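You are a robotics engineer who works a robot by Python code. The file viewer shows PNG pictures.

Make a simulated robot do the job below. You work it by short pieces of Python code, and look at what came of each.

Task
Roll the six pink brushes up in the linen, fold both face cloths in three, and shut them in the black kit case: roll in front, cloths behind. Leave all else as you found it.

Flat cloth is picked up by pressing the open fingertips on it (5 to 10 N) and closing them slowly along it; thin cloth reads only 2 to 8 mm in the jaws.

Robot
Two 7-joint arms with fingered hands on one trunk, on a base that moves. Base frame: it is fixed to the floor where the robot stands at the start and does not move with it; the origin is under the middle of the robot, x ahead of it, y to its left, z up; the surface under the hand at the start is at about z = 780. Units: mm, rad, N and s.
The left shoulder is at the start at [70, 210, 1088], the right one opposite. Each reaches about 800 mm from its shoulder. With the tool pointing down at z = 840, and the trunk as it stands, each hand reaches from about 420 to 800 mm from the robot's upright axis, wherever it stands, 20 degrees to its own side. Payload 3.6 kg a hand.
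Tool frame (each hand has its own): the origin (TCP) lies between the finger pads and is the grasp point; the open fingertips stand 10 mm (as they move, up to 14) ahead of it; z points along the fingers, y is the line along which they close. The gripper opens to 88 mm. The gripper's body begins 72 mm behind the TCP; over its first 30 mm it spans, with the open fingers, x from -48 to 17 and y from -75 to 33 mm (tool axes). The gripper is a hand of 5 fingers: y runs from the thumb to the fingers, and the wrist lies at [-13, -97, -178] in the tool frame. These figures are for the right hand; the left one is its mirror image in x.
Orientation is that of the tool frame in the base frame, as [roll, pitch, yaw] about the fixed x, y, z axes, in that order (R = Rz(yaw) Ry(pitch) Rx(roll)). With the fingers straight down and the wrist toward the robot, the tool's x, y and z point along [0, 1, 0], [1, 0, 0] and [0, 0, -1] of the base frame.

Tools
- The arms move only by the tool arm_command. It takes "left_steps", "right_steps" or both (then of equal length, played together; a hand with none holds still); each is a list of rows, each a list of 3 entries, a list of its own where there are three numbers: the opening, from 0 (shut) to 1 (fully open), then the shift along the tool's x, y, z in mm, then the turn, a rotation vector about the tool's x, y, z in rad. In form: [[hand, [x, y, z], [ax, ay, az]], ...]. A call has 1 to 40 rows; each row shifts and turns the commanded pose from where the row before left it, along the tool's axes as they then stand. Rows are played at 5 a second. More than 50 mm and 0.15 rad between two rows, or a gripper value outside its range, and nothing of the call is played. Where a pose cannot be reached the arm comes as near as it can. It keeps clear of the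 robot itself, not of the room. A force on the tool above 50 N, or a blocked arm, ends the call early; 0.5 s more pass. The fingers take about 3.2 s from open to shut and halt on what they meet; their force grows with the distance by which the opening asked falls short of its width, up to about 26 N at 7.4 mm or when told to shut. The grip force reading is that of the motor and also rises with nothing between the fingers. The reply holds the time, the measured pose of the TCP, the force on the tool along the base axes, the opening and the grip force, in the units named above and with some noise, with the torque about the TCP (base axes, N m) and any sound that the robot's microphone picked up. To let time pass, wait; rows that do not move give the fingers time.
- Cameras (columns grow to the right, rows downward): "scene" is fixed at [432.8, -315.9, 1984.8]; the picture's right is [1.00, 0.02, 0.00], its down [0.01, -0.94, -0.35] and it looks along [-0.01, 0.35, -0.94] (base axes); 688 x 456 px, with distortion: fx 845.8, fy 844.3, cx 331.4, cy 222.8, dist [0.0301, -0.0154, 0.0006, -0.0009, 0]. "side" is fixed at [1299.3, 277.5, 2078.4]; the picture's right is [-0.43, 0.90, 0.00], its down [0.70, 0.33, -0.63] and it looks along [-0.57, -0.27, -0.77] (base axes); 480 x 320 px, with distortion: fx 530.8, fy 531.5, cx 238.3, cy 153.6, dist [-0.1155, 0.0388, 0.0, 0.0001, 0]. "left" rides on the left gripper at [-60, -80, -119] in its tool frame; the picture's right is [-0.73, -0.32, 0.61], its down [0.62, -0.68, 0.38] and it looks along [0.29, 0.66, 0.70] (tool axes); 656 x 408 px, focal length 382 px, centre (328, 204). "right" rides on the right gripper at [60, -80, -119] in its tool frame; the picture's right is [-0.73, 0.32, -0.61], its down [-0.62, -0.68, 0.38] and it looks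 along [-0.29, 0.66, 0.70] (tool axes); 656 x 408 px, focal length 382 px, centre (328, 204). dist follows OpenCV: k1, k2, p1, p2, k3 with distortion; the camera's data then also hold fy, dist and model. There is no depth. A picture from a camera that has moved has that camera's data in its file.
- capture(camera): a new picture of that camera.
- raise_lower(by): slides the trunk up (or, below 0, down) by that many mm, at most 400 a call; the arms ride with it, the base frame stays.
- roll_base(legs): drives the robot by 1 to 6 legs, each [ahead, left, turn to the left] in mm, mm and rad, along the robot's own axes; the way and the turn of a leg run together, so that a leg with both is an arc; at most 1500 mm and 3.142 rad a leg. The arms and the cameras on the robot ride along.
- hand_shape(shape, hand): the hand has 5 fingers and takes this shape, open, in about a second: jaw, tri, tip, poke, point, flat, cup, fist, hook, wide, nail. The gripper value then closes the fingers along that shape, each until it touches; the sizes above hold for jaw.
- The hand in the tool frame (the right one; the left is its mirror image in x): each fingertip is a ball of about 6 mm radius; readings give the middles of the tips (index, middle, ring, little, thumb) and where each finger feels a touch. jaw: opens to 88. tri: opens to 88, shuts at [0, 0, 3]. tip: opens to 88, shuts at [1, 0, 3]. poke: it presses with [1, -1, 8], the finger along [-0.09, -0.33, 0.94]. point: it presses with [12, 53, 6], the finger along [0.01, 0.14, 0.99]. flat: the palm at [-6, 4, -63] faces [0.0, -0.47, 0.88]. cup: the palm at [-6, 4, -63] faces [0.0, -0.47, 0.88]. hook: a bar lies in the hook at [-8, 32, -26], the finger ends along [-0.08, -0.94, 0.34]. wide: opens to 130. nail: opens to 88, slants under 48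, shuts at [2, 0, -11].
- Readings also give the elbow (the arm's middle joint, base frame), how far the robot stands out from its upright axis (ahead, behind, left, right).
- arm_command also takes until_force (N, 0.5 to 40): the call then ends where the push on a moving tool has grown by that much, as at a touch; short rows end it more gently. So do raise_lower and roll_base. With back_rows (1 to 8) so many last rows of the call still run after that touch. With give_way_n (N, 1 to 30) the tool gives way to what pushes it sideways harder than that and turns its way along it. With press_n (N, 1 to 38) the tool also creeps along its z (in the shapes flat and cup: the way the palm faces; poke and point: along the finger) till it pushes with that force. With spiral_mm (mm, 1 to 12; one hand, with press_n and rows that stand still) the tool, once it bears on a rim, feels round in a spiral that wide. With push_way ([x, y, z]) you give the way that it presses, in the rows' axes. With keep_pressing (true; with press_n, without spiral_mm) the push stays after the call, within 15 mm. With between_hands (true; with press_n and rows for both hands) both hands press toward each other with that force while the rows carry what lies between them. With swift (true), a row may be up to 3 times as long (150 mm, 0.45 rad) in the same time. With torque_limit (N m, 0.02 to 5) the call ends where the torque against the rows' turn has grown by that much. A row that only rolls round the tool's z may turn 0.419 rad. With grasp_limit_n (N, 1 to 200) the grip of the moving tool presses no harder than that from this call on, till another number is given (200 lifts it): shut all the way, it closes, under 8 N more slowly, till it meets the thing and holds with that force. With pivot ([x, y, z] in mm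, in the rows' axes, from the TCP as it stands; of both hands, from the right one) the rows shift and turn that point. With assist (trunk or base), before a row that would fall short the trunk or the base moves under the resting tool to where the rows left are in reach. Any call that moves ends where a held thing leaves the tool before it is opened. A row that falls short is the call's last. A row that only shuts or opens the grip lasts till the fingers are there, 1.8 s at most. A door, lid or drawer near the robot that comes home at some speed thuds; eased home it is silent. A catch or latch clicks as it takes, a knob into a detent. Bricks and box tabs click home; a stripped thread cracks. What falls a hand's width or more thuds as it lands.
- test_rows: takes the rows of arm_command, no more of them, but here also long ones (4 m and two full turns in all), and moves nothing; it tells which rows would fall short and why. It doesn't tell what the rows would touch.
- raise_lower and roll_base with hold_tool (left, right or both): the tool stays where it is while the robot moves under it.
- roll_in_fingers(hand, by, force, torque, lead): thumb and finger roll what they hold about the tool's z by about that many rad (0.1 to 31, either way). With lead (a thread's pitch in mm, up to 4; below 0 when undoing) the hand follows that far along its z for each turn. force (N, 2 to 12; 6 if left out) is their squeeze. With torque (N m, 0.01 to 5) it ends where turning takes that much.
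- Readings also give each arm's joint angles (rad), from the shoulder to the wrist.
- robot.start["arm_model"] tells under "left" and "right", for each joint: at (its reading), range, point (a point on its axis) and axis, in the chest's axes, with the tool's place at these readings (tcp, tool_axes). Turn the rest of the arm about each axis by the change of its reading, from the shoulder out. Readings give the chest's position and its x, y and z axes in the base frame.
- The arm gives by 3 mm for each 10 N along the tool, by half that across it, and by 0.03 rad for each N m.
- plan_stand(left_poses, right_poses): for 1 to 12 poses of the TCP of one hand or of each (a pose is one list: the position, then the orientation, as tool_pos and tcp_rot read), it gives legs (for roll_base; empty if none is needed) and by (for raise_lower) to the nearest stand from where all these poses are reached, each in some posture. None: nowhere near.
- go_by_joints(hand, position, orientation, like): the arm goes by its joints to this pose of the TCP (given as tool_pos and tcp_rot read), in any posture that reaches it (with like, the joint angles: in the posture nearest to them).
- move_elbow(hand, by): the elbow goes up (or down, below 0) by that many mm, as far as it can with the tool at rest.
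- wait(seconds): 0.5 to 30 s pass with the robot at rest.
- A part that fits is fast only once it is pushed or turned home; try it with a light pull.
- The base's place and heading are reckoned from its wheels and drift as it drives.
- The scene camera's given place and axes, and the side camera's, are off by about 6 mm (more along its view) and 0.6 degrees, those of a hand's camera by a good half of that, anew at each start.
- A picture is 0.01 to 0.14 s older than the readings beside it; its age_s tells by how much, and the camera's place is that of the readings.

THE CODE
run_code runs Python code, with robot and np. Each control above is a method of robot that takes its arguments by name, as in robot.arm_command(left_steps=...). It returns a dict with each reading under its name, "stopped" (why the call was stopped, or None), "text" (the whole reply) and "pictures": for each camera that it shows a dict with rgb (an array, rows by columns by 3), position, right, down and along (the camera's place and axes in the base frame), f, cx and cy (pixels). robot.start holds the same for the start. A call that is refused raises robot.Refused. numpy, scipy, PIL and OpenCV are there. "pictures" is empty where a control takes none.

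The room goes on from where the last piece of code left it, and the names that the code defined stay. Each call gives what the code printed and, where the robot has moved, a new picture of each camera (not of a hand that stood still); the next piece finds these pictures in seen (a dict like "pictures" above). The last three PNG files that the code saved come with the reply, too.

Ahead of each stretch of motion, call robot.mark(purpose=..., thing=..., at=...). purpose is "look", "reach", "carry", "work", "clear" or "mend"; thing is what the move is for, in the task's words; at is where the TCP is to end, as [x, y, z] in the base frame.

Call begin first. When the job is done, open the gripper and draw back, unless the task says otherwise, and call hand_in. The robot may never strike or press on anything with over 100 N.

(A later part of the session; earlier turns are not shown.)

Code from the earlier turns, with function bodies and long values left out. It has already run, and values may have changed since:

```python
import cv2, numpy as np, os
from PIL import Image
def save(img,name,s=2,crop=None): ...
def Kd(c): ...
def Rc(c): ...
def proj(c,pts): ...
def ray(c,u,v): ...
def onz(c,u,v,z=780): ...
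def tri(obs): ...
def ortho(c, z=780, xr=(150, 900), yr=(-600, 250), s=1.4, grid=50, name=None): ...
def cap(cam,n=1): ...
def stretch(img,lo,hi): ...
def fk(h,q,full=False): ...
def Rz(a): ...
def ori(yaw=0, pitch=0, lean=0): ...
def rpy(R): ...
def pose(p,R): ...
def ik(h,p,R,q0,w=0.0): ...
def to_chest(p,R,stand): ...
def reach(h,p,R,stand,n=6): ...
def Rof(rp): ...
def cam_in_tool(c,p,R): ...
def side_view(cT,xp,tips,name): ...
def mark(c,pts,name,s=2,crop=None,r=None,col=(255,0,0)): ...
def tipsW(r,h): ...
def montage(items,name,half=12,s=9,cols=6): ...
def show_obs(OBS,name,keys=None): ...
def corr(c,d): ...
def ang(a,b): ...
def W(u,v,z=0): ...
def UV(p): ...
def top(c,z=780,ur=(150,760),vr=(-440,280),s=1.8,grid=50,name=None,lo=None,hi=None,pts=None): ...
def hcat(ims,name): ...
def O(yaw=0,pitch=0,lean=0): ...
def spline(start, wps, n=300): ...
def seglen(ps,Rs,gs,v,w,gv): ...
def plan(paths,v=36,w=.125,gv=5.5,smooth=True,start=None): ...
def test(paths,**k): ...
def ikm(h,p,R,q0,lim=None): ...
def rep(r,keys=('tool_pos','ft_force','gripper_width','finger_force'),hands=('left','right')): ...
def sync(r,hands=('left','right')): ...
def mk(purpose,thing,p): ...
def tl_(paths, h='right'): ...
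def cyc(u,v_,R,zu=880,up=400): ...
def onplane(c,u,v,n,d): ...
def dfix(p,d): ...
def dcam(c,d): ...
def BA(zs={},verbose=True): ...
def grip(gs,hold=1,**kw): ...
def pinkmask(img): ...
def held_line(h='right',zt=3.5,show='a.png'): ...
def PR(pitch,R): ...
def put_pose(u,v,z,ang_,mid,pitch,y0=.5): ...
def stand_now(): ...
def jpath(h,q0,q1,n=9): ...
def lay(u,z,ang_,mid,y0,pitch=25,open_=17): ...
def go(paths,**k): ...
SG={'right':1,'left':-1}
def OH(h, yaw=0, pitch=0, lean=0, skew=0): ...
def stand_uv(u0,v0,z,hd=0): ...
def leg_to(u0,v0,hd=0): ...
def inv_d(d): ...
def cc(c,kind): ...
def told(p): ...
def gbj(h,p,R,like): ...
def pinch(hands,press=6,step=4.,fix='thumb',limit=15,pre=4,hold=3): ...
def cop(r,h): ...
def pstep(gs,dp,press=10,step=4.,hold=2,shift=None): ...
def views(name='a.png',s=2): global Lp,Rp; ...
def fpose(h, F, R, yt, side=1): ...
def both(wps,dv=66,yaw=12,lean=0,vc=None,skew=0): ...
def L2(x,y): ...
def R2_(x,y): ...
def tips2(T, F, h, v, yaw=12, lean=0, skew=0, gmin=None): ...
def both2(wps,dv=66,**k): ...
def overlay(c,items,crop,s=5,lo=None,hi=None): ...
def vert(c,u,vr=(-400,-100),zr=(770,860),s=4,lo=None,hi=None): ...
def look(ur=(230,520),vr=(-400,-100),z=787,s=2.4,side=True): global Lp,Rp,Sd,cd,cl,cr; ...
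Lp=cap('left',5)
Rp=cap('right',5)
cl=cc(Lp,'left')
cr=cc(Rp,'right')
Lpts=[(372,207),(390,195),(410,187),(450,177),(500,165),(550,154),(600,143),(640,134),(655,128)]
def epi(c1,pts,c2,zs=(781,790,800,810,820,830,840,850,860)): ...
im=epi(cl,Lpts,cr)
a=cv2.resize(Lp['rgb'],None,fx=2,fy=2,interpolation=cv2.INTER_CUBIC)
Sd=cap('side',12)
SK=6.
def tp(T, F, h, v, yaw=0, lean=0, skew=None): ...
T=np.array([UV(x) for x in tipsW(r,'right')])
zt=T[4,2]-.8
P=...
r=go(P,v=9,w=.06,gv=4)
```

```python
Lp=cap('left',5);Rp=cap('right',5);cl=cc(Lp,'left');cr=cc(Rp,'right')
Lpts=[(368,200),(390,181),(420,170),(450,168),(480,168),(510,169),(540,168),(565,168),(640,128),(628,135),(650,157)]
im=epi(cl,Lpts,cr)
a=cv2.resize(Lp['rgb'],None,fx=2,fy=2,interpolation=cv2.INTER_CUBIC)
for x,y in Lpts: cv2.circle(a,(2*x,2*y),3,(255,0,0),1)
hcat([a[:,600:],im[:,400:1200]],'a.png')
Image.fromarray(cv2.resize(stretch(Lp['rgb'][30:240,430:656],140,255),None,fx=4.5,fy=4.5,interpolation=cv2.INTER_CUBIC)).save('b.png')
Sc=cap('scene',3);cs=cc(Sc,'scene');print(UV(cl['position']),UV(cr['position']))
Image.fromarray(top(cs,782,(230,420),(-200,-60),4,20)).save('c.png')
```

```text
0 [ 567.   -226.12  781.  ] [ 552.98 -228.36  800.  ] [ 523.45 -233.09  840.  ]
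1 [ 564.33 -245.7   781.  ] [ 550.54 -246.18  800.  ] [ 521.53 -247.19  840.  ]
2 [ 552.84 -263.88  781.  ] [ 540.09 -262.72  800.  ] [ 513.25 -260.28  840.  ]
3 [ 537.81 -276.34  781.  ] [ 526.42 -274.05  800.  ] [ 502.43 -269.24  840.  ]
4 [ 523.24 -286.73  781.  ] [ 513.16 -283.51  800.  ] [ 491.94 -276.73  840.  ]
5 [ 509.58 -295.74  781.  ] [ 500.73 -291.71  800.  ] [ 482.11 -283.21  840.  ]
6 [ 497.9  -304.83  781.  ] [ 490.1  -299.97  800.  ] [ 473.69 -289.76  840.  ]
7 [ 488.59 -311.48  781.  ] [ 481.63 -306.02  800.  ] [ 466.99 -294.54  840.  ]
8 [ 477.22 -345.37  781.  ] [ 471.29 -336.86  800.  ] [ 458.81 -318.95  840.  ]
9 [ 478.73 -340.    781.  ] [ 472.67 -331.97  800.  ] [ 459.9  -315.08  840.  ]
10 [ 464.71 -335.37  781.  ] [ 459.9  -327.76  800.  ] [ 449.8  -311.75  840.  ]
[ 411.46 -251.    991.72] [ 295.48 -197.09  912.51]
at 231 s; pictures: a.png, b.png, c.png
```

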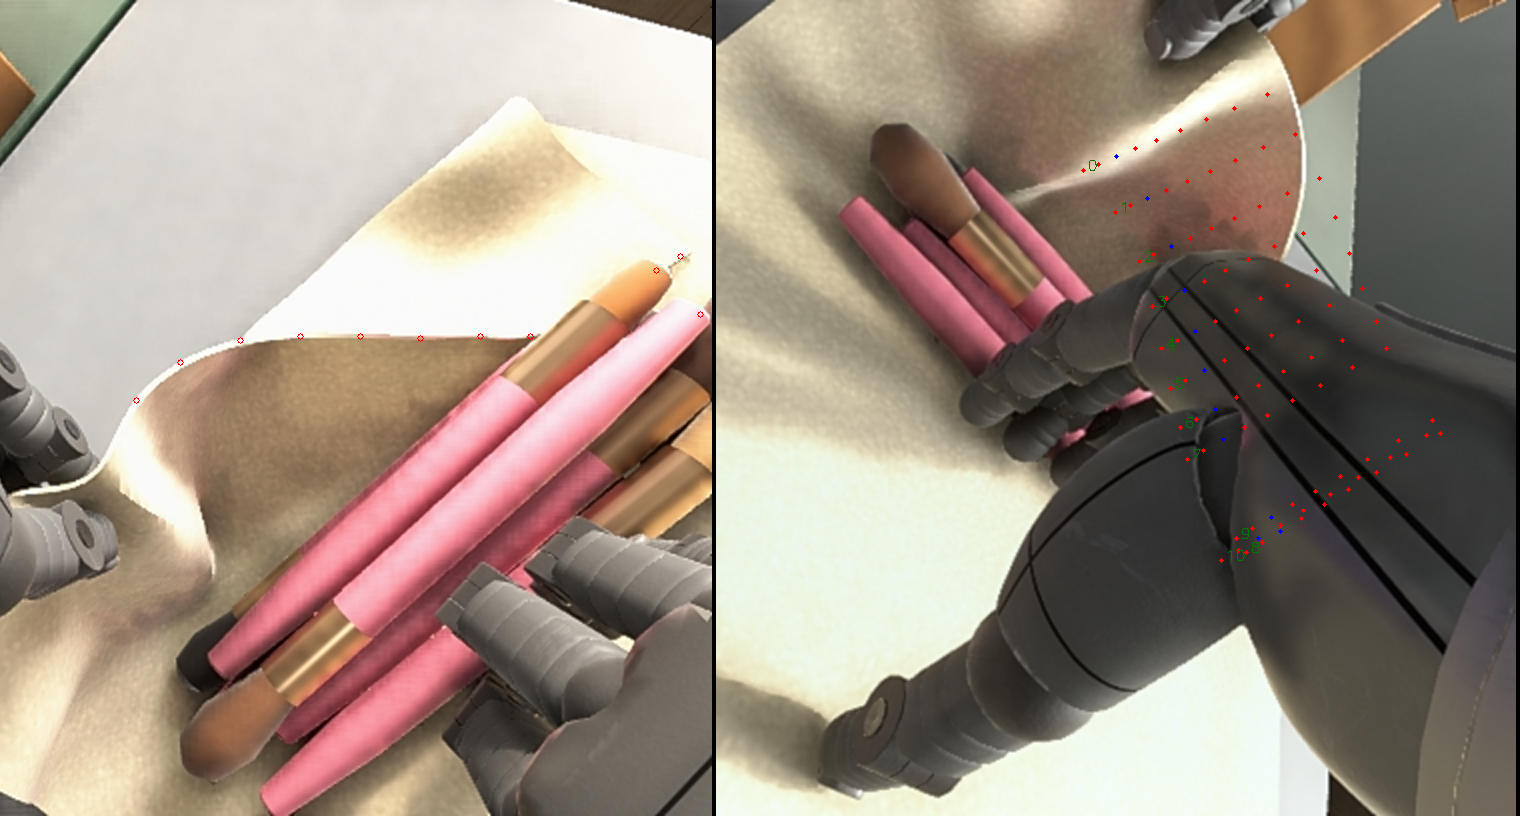

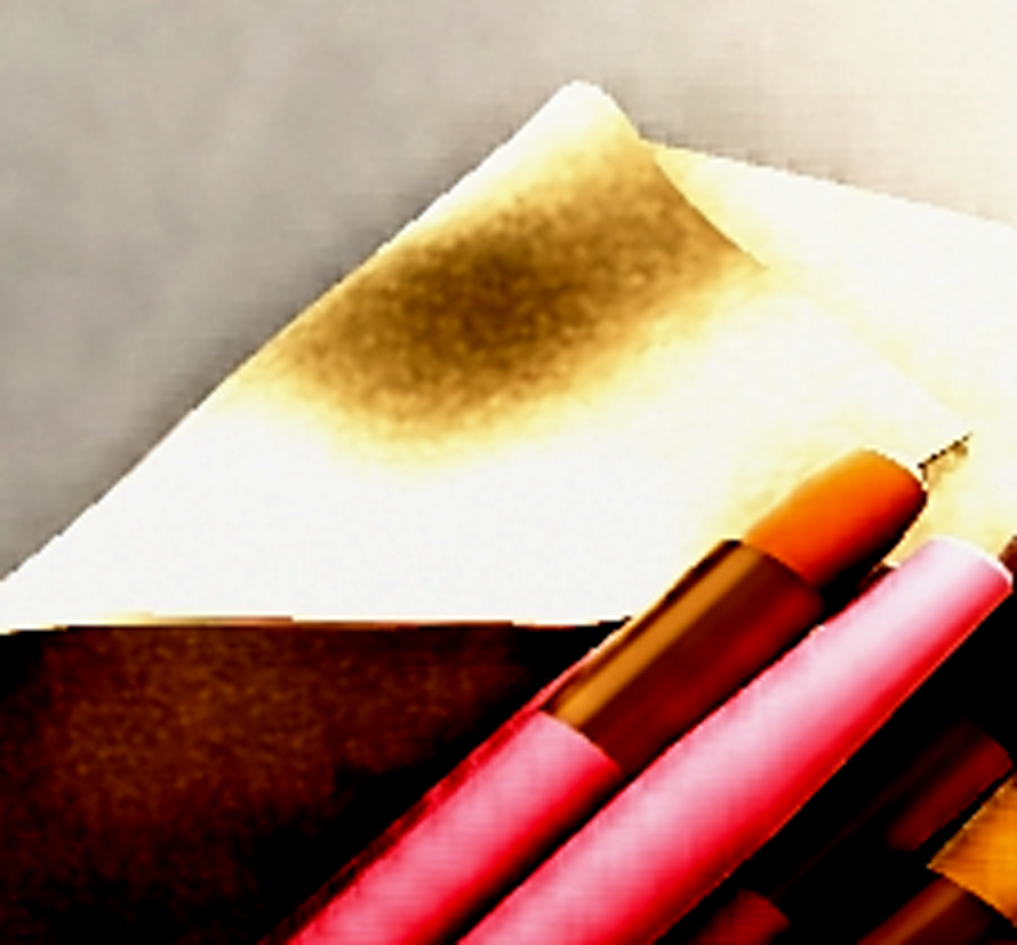

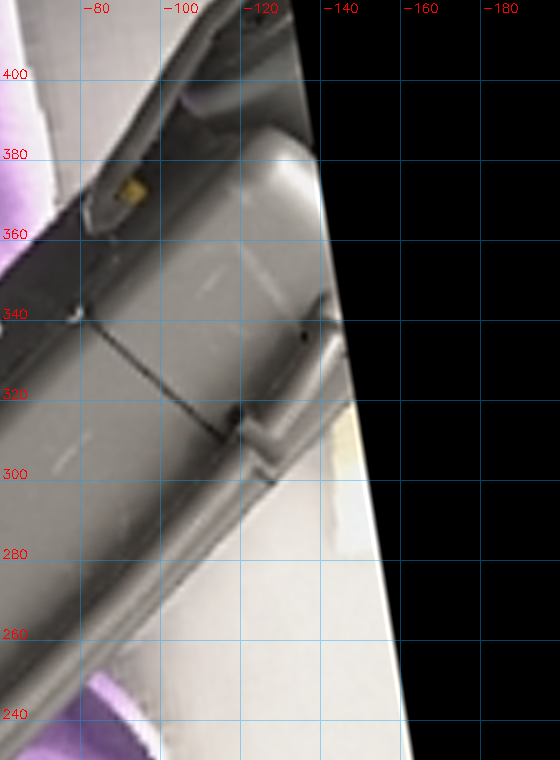

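```python
RR=OH('right',0,4,20)
P={'right':[(W(385,-250,812),OH('right',0,-2,2,6),66),(W(425,-300,850),OH('right',0,0,14,2),52),(W(490,-300,858),RR,42),(W(512,-292,848),RR,40)],
   'left':[(W(497,-204,862),OH('left',12,4,0,3),0),(W(499,-192,859),OH('left',12,4,4,3),0),(W(500,-190,858),OH('left',12,4,5,3),0),(W(500,-190,858),OH('left',12,4,5,3),0)]}
mk('reach','linen',P['right'][-1][0])
r=go(P,v=22,w=.1)
look(ur=(380,600),vr=(-400,-140),s=2.8,side=False)
print(np.round([UV(x) for x in tipsW(r,'right')],1))
```

```text
rows 9 t 233.4 stopped: None
  right uvz [ 513.12 -291.99  847.6 ] ypl [ 0.21  3.91 19.82] F [-0.67 -1.61 -1.  ] w 39.1 grip 0.0 {}
  left uvz [ 499.94 -189.82  857.1 ] ypl [-9.31  3.8  -5.63] F [-0.01 -0.61 -0.2 ] w 0.2 grip 4.4 {}
[[ 539.2 -286.   843.1]
 [ 538.3 -299.   839.5]
 [ 539.4 -313.8  836.9]
 [ 540.8 -329.   842.9]
 [ 487.  -291.6  847.4]]
at 233 s; pictures: scene, right, left, side, a.png, b.png
```

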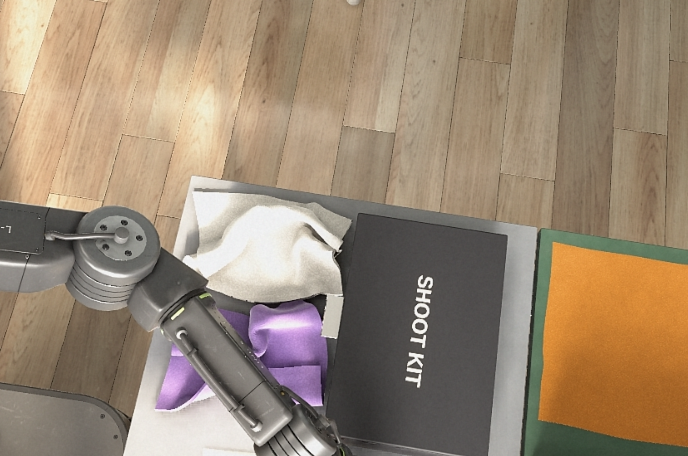

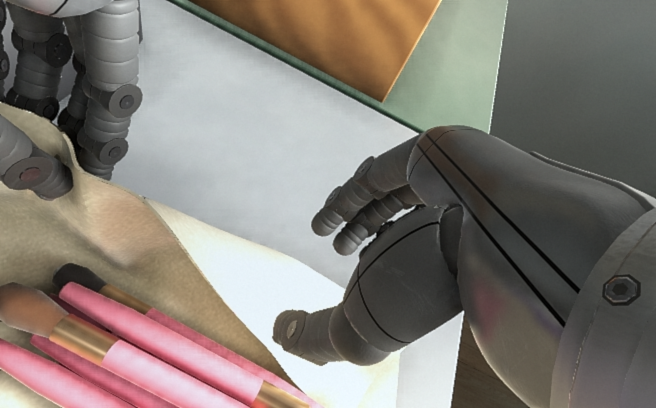

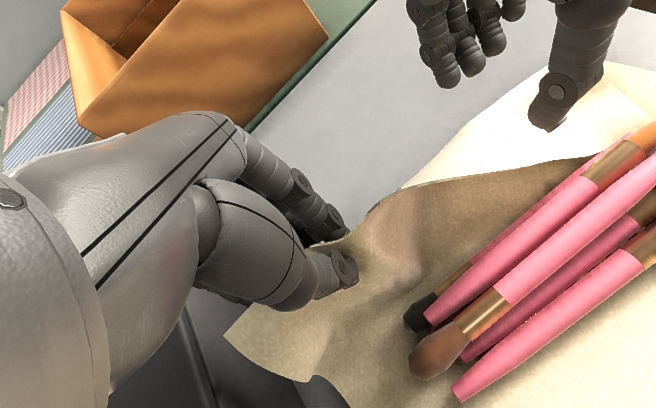

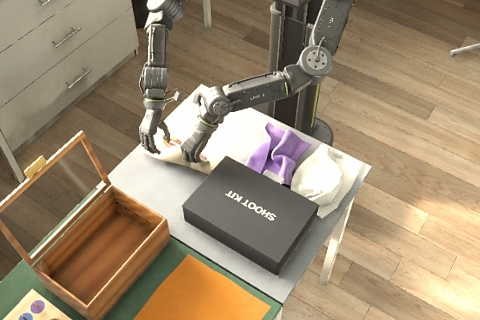

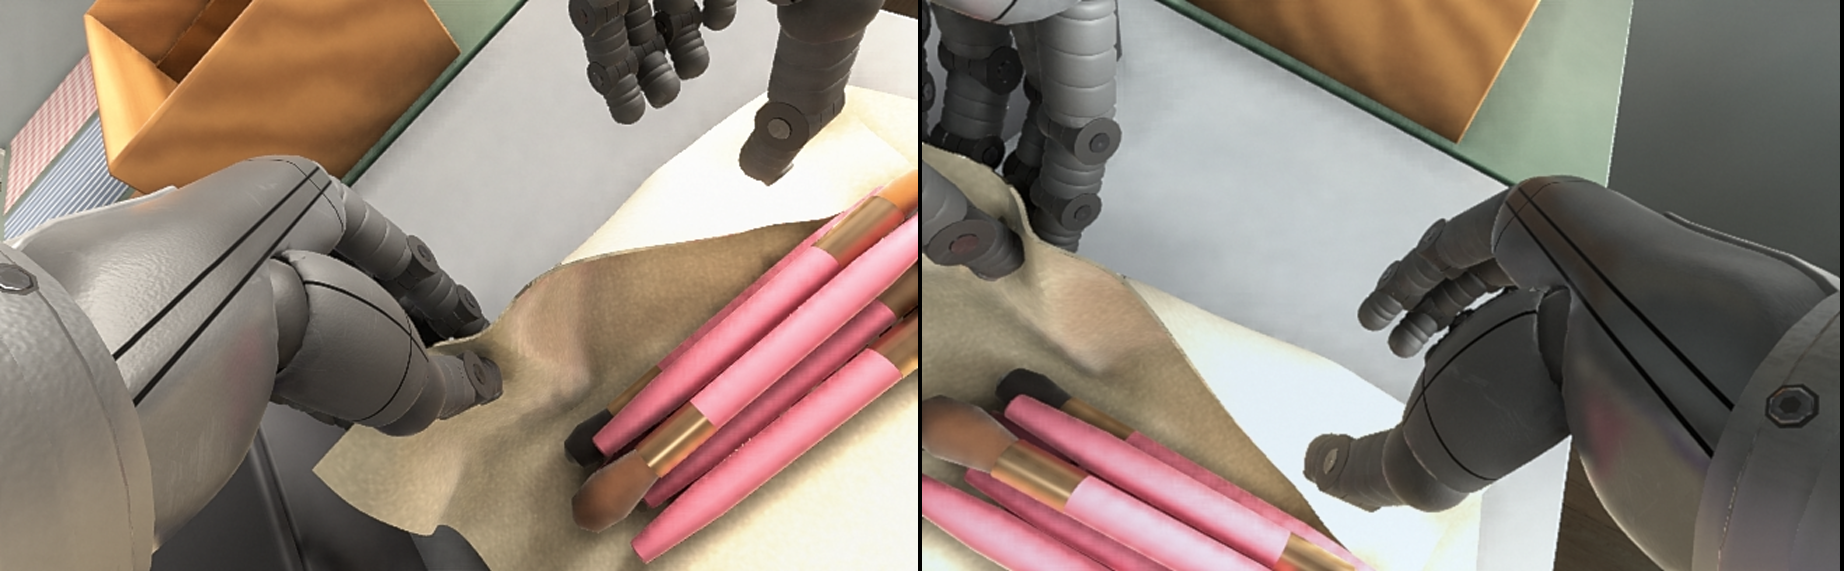

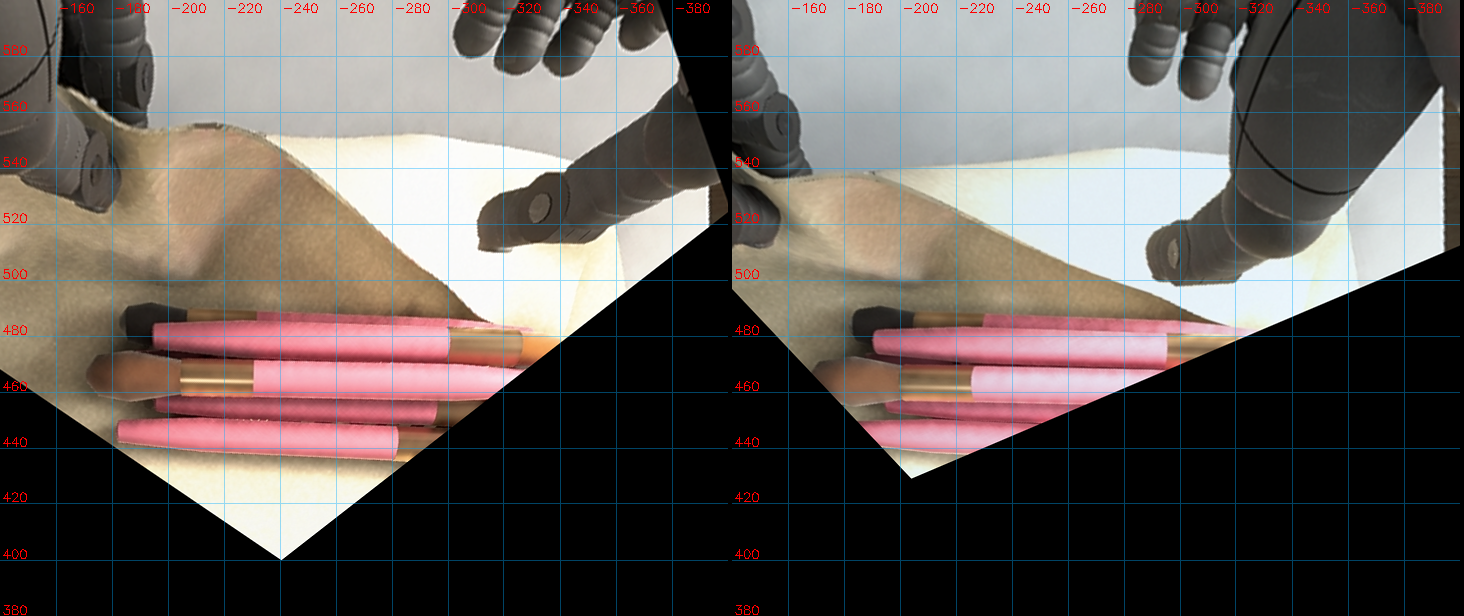

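```python
Lp=cap('left',5);Rp=cap('right',5);cl=cc(Lp,'left');cr=cc(Rp,'right')
def curve_tri(c1,p1,c2,p2,zr=(778,900)):
    # p1: points in c1; p2: polyline in c2
    p2=np.array(p2,float);t=np.r_[0,np.cumsum(np.linalg.norm(np.diff(p2,axis=0),axis=1))];tt=np.linspace(0,t[-1],1500)
    q2=np.stack([np.interp(tt,t,p2[:,k]) for k in(0,1)],1);out=[]
    for x,y in p1:
        zs=np.arange(zr[0],zr[1],.25);P_=np.array([onz(c1,x,y,z) for z in zs]);q=proj(c2,P_)
        d=np.linalg.norm(q[:,None]-q2[None],axis=2).min(1);i=d.argmin();out.append(UV(P_[i]));print((x,y),UV(P_[i]),round(d[i],1))
    return np.array(out)
def zoom(pic,x0,y0,x1,y1,s,lo=None,hi=None,step=20):
    im=cv2.resize(pic['rgb'][y0:y1,x0:x1],None,fx=s,fy=s,interpolation=cv2.INTER_CUBIC)
    if lo is not None: im=stretch(im,lo,hi)
    ov=im.copy()
    for x in range(-(-x0//step)*step,x1,step): cv2.line(ov,(int((x-x0)*s),0),(int((x-x0)*s),im.shape[0]),(0,170,255),1)
    for y in range(-(-y0//step)*step,y1,step): cv2.line(ov,(0,int((y-y0)*s)),(im.shape[1],int((y-y0)*s)),(0,170,255),1)
    im=cv2.addWeighted(im,.7,ov,.3,0)
    for x in range(-(-x0//step)*step,x1,step): cv2.putText(im,str(x),(int((x-x0)*s)+1,10),0,.36,(255,0,0),1)
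    for y in range(-(-y0//step)*step,y1,step): cv2.putText(im,str(y),(0,int((y-y0)*s)-1),0,.36,(255,0,0),1)
    return im
hcat([zoom(Lp,340,100,656,260,3),zoom(Rp,60,160,360,408,3)],'a.png')
E=curve_tri(cl,[(385,197),(402,189),(430,183),(460,179),(490,174),(520,168),(550,162),(580,158)],cr,[(115,184),(140,197),(160,217),(180,245),(200,272),(220,296),(240,320),(260,343),(280,367),(293,382)])
```

```text
(385, 197) [ 496.79 -223.42  872.5 ] 0.0
(402, 189) [ 496.43 -230.06  869.  ] 0.1
(430, 183) [ 494.31 -239.46  861.75] 0.1
(460, 179) [ 492.03 -249.58  852.  ] 0.0
(490, 174) [ 490.32 -260.94  840.75] 0.0
(520, 168) [ 488.37 -273.33  829.5 ] 0.1
(550, 162) [ 486.6  -287.02  816.5 ] 0.0
(580, 158) [ 485.25 -302.65  798.75] 0.1
at 233 s; pictures: a.png
```

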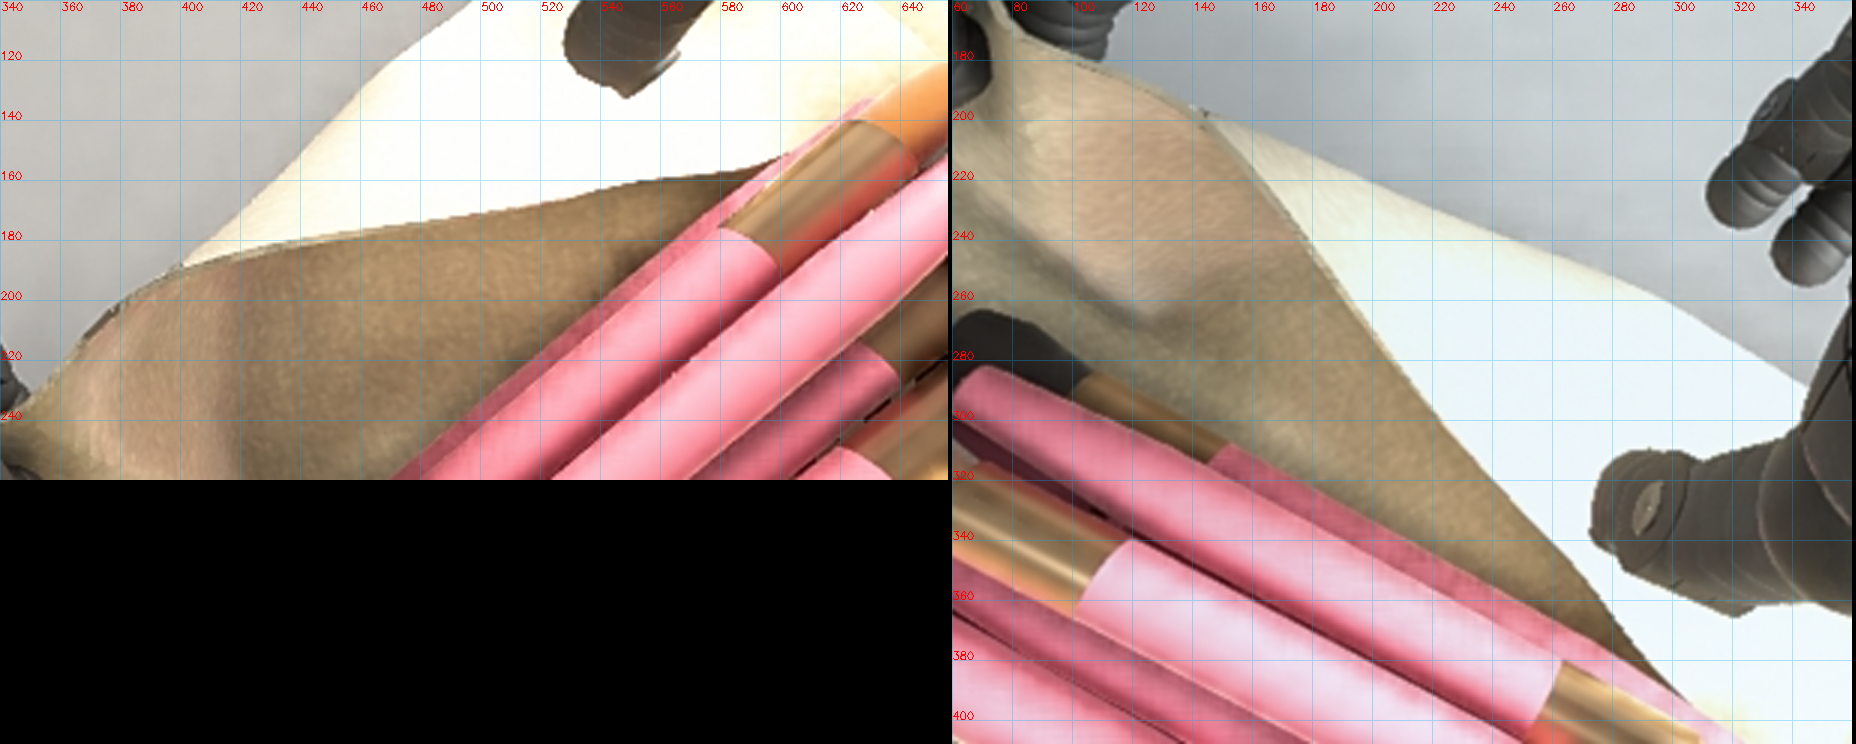

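```python
def thumb_at(h,T,R,g):
    # hand pose that puts the thumb tip's middle at T (table frame)
    tt=np.array([0,-(g/2+6),1+2*(1-g/88)])
    return W(*T)-R@tt,R,g
RR=OH('right',6,-5,21)
pl=(W(500,-190,858),OH('left',12,4,10,3),0)
P={'right':[thumb_at('right',(472,-283,838),RR,54),thumb_at('right',(473,-275,815),RR,58),thumb_at('right',(498,-278,814.5),RR,50),thumb_at('right',(520,-287,821),OH('right',6,0,20),30)],'left':[pl]*4}
mk('reach','linen',P['right'][-1][0])
r=go(P,v=12,w=.08)
look(ur=(380,600),vr=(-400,-140),s=2.8,side=False)
print(np.round([UV(x) for x in tipsW(r,'right')],1))
```

```text
rows 11 t 237.0 stopped: None
  right uvz [ 541.65 -285.9   822.1 ] ypl [ 6.33 -0.09 20.  ] F [-0.96 -1.05 -0.5 ] w 29.0 grip 0.0 {}
  left uvz [ 500.18 -190.09  856.9 ] ypl [ -9.21   3.92 -10.68] F [-0.11 -0.62 -0.5 ] w 0.2 grip 4.4 {}
[[ 560.7 -278.9  820.2]
 [ 563.2 -290.3  816.9]
 [ 564.6 -304.5  814.1]
 [ 568.8 -320.6  819.9]
 [ 519.8 -287.   820.4]]
at 237 s; pictures: scene, right, left, side, a.png, b.png
```

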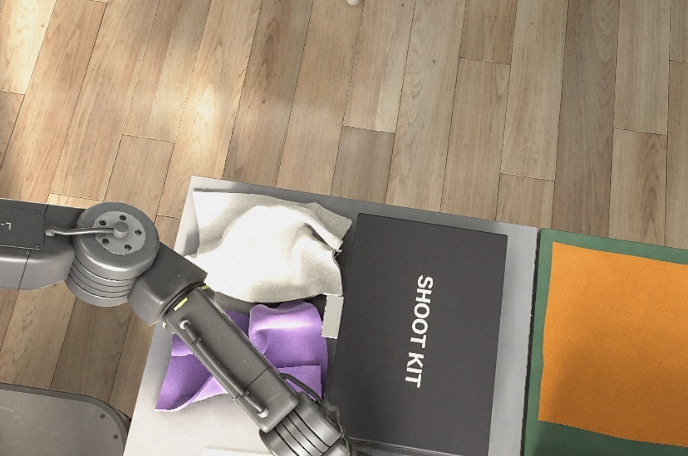

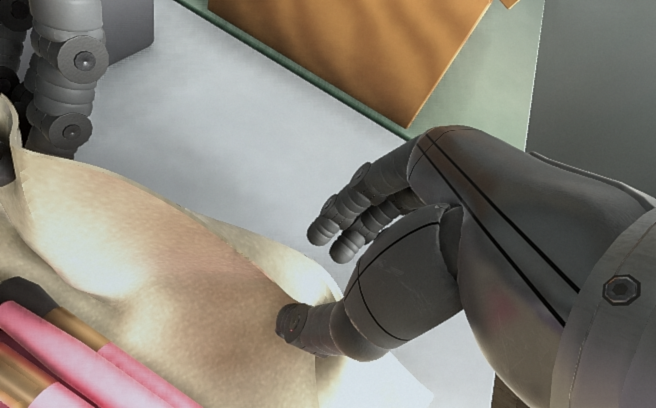

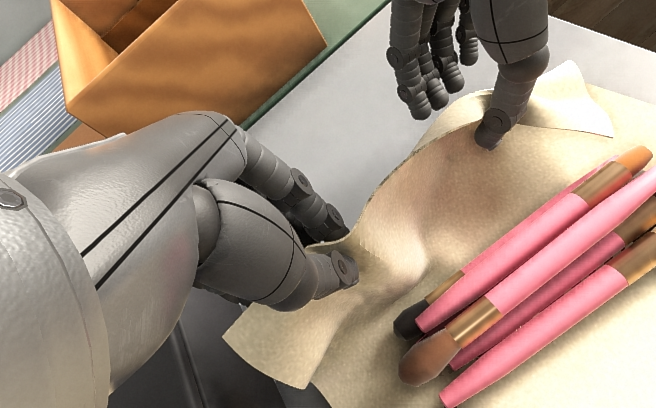

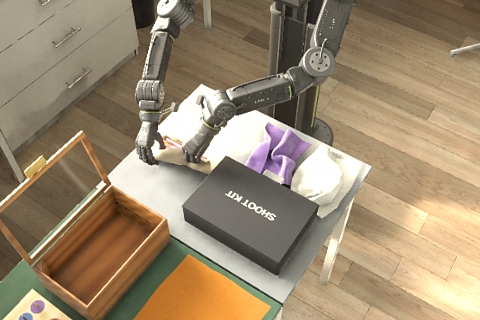

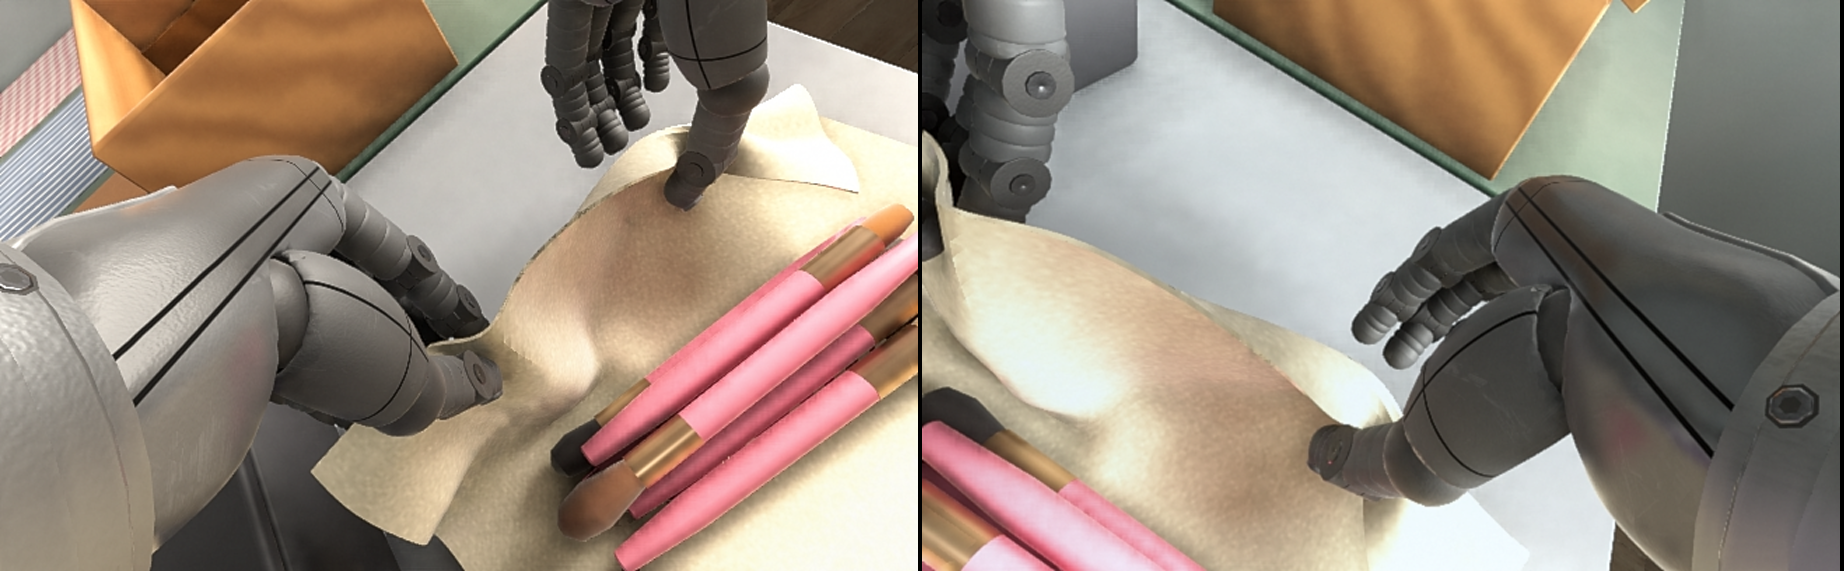

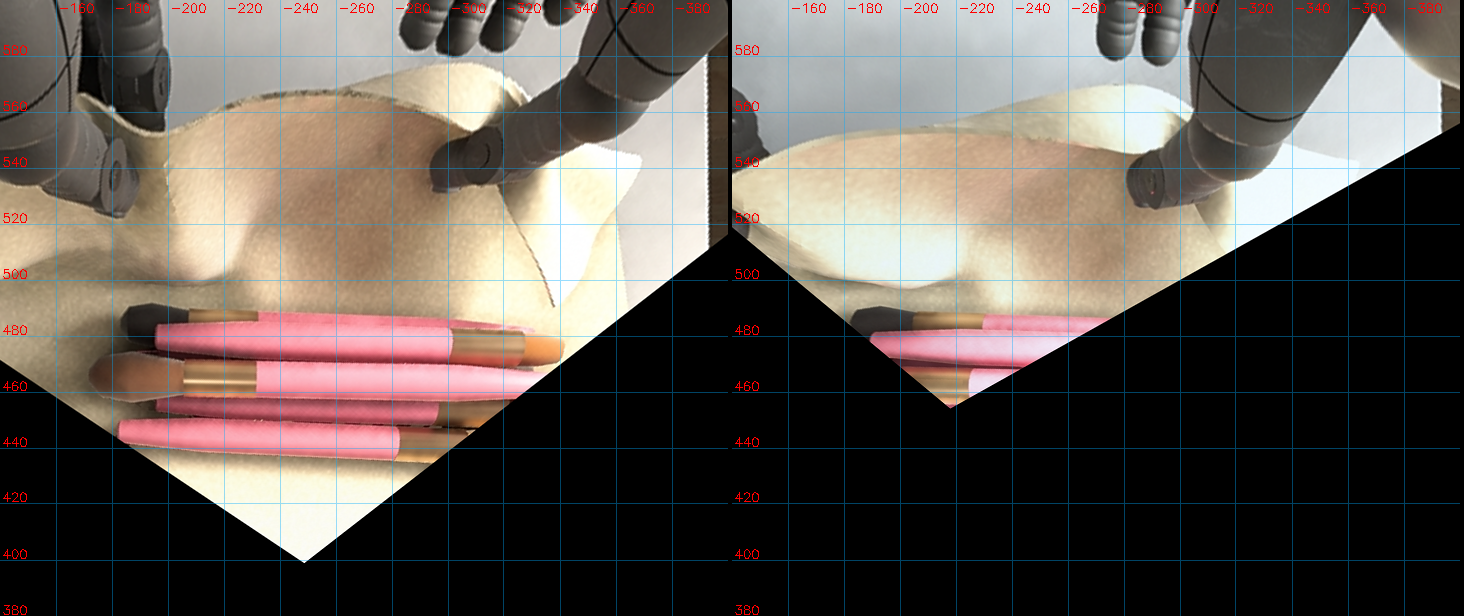

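```python
Lp=cap('left',5);Rp=cap('right',5);cl=cc(Lp,'left');cr=cc(Rp,'right')
hcat([zoom(Lp,380,50,630,210,4),zoom(Rp,150,190,400,408,3.5)],'a.png')
E=curve_tri(cl,[(395,172),(412,153),(430,140),(450,130),(470,123),(478,121)],cr,[(100,168),(140,187),(180,208),(215,233),(245,261),(270,284),(295,305)])
```

```text
(395, 172) [ 507.71 -232.74  868.75] 0.0
(412, 153) [ 504.81 -241.39  875.  ] 0.0
(430, 140) [ 507.82 -251.33  869.5 ] 0.1
(450, 130) [ 509.15 -261.46  863.75] 0.1
(470, 123) [ 511.48 -272.55  854.5 ] 0.1
(478, 121) [ 513.81 -278.17  848.  ] 0.1
at 237 s; pictures: a.png
```

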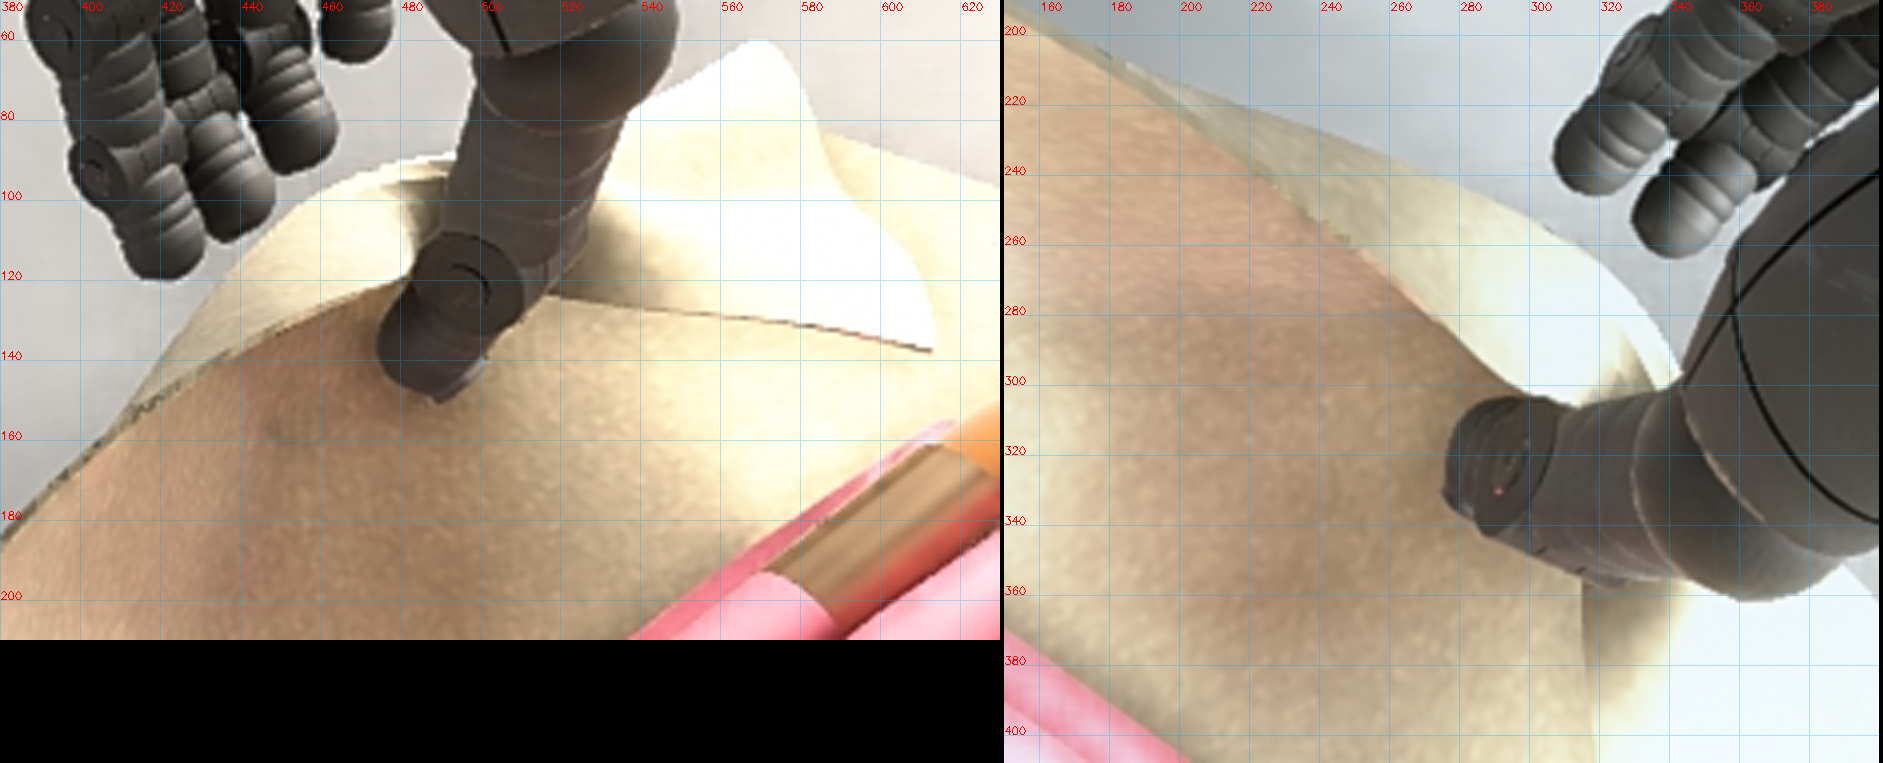

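```python
mk('reach','linen',W(538,-287,822))
r=go({'right':[thumb_at('right',(529,-287,819.5),OH('right',6,-6,18),16),thumb_at('right',(531,-287,820),OH('right',6,-6,16),0)]},v=12,w=.08,gv=4,hold=2,grasp_limit_n=8)
print(r['right_fingertips'])
P={'right':[(W(515,-294,845),OH('right',10,0,13,0),0),(W(502,-296,856),OH('right',12,2,12,0),0)],'left':[(W(500,-190,858),OH('left',12,3,10,1),0),(W(499,-190,857),OH('left',12,2,11,0),0)]}
mk('work','linen',P['right'][-1][0])
r=go(P,v=14,w=.08)
look(ur=(380,600),vr=(-400,-140),s=2.8,side=True)
```

```text
rows 10 t 239.6 stopped: None
  right uvz [ 537.41 -287.33  822.5 ] ypl [ 6.31 -6.01 14.98] F [-0.56 -0.99 -0.4 ] w 0.0 grip 7.8 {}
[[6.4, 3.7, 4.3], [-9.7, 2.3, 3.9], [-23.1, -1.9, 0.4], [-35.8, -0.1, -10.4], [-0.1, -6.3, 5.5]]
rows 4 t 241.8 stopped: None
  right uvz [ 502.19 -296.01  854.7 ] ypl [11.92  2.1  12.38] F [-0.59 -0.79 -0.7 ] w 0.0 grip 8.0 {}
  left uvz [ 499.44 -189.89  856.  ] ypl [-11.89   1.89 -11.29] F [ 0.27 -0.47  0.1 ] w 0.2 grip 3.9 {}
at 242 s; pictures: scene, right, side, a.png, b.png, c.png
```

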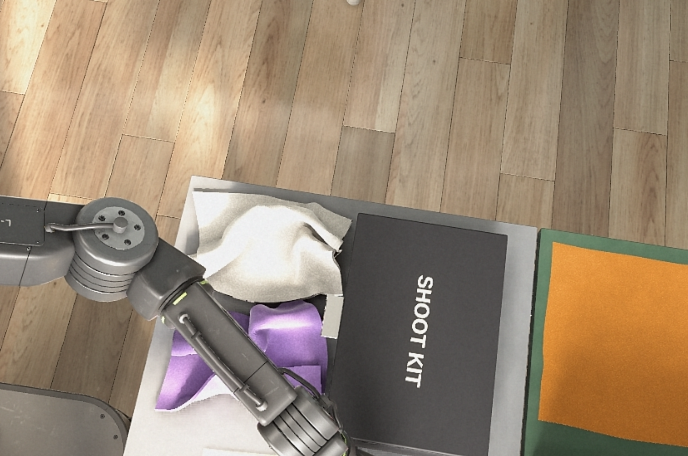

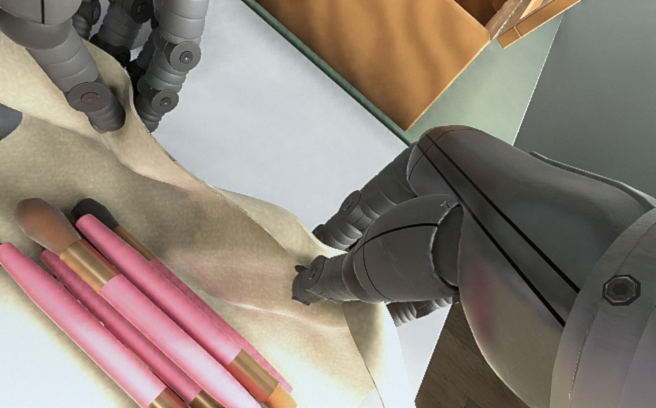

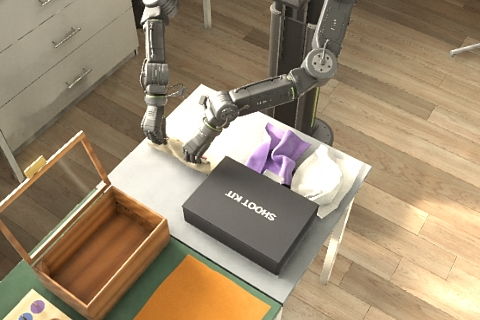

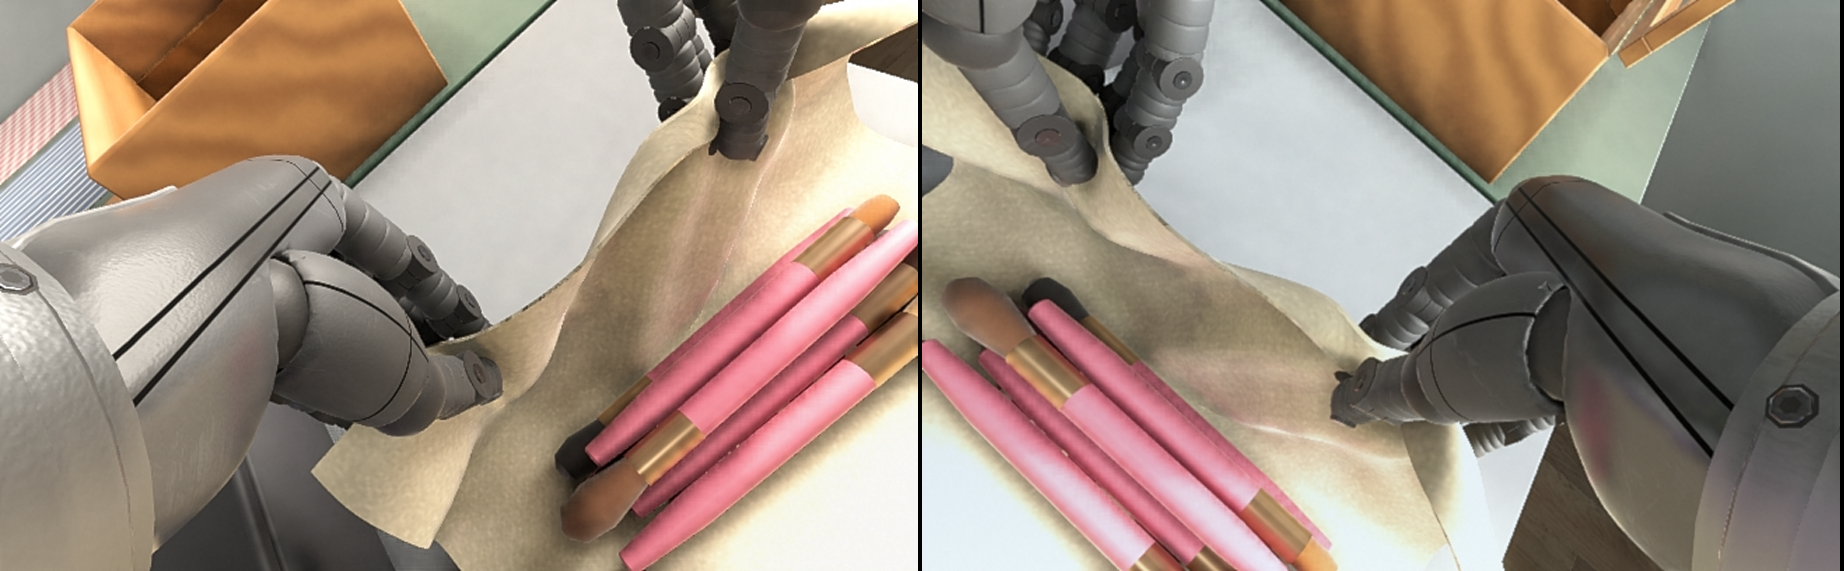

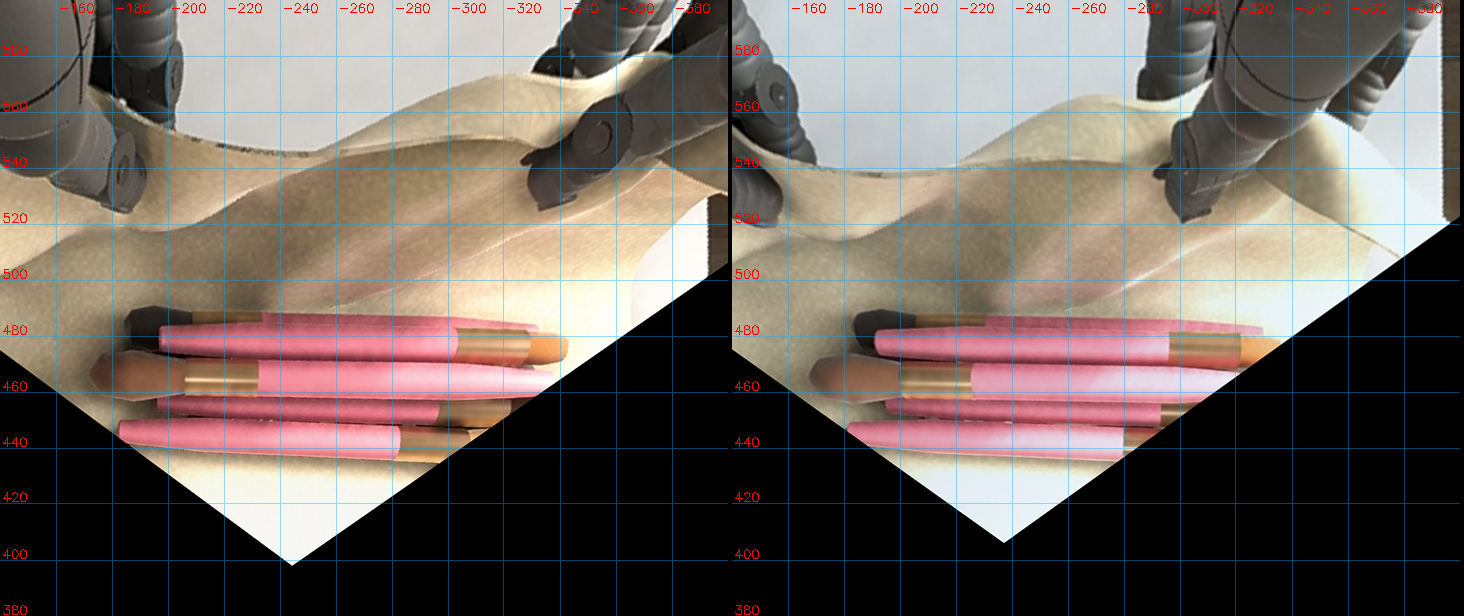

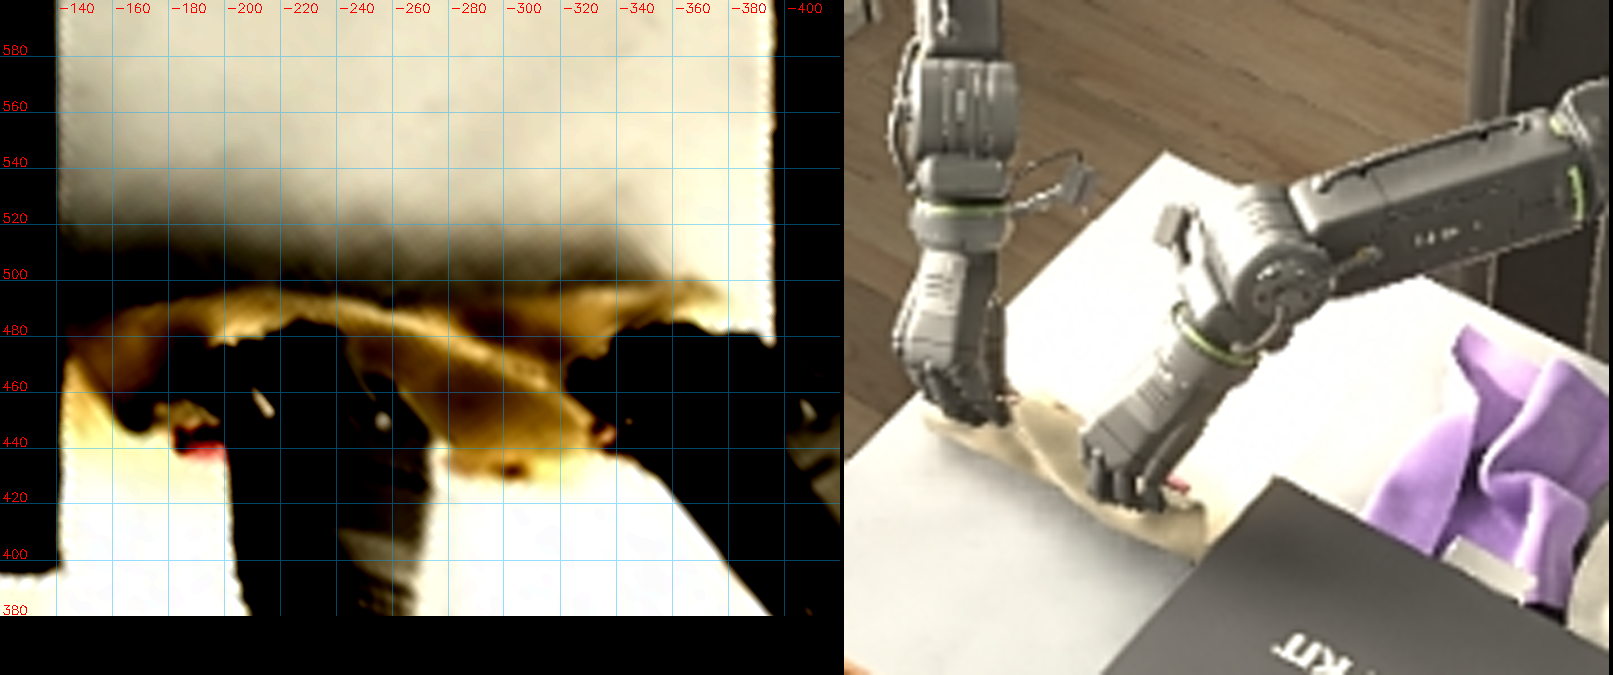

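```python
def H2(h,u,v,z,pt,g=0,yaw=12,lean=11,skew=3): return (W(u,v,z),OH(h,yaw,pt,lean,skew),g)
P={'left':[H2('left',498,-190,862,2),H2('left',472,-191,868,-6),H2('left',440,-193,853,-16),H2('left',424,-195,826,-25),H2('left',422,-196,803,-29)],
   'right':[H2('right',510,-296,843,2),H2('right',492,-297,842,-6),H2('right',472,-299,836,-16),H2('right',458,-300,828,-25),H2('right',450,-301,821,-29)]}
mk('work','linen',P['right'][-1][0])
r=go(P,v=14,w=.09)
look(ur=(340,560),vr=(-400,-110),s=2.6,side=True)
```

```text
rows 10 t 245.0 stopped: None
  left uvz [ 421.52 -195.4   802.2 ] ypl [-11.01 -28.1   -4.22] F [ 0.54 -0.22  0.5 ] w 1.4 grip 4.1 {}
  right uvz [ 450.59 -301.11  820.3 ] ypl [ 16.88 -28.21   4.29] F [-0.98 -2.27 -0.8 ] w 0.0 grip 7.6 {}
at 245 s; pictures: scene, right, left, side, a.png, b.png, c.png
```

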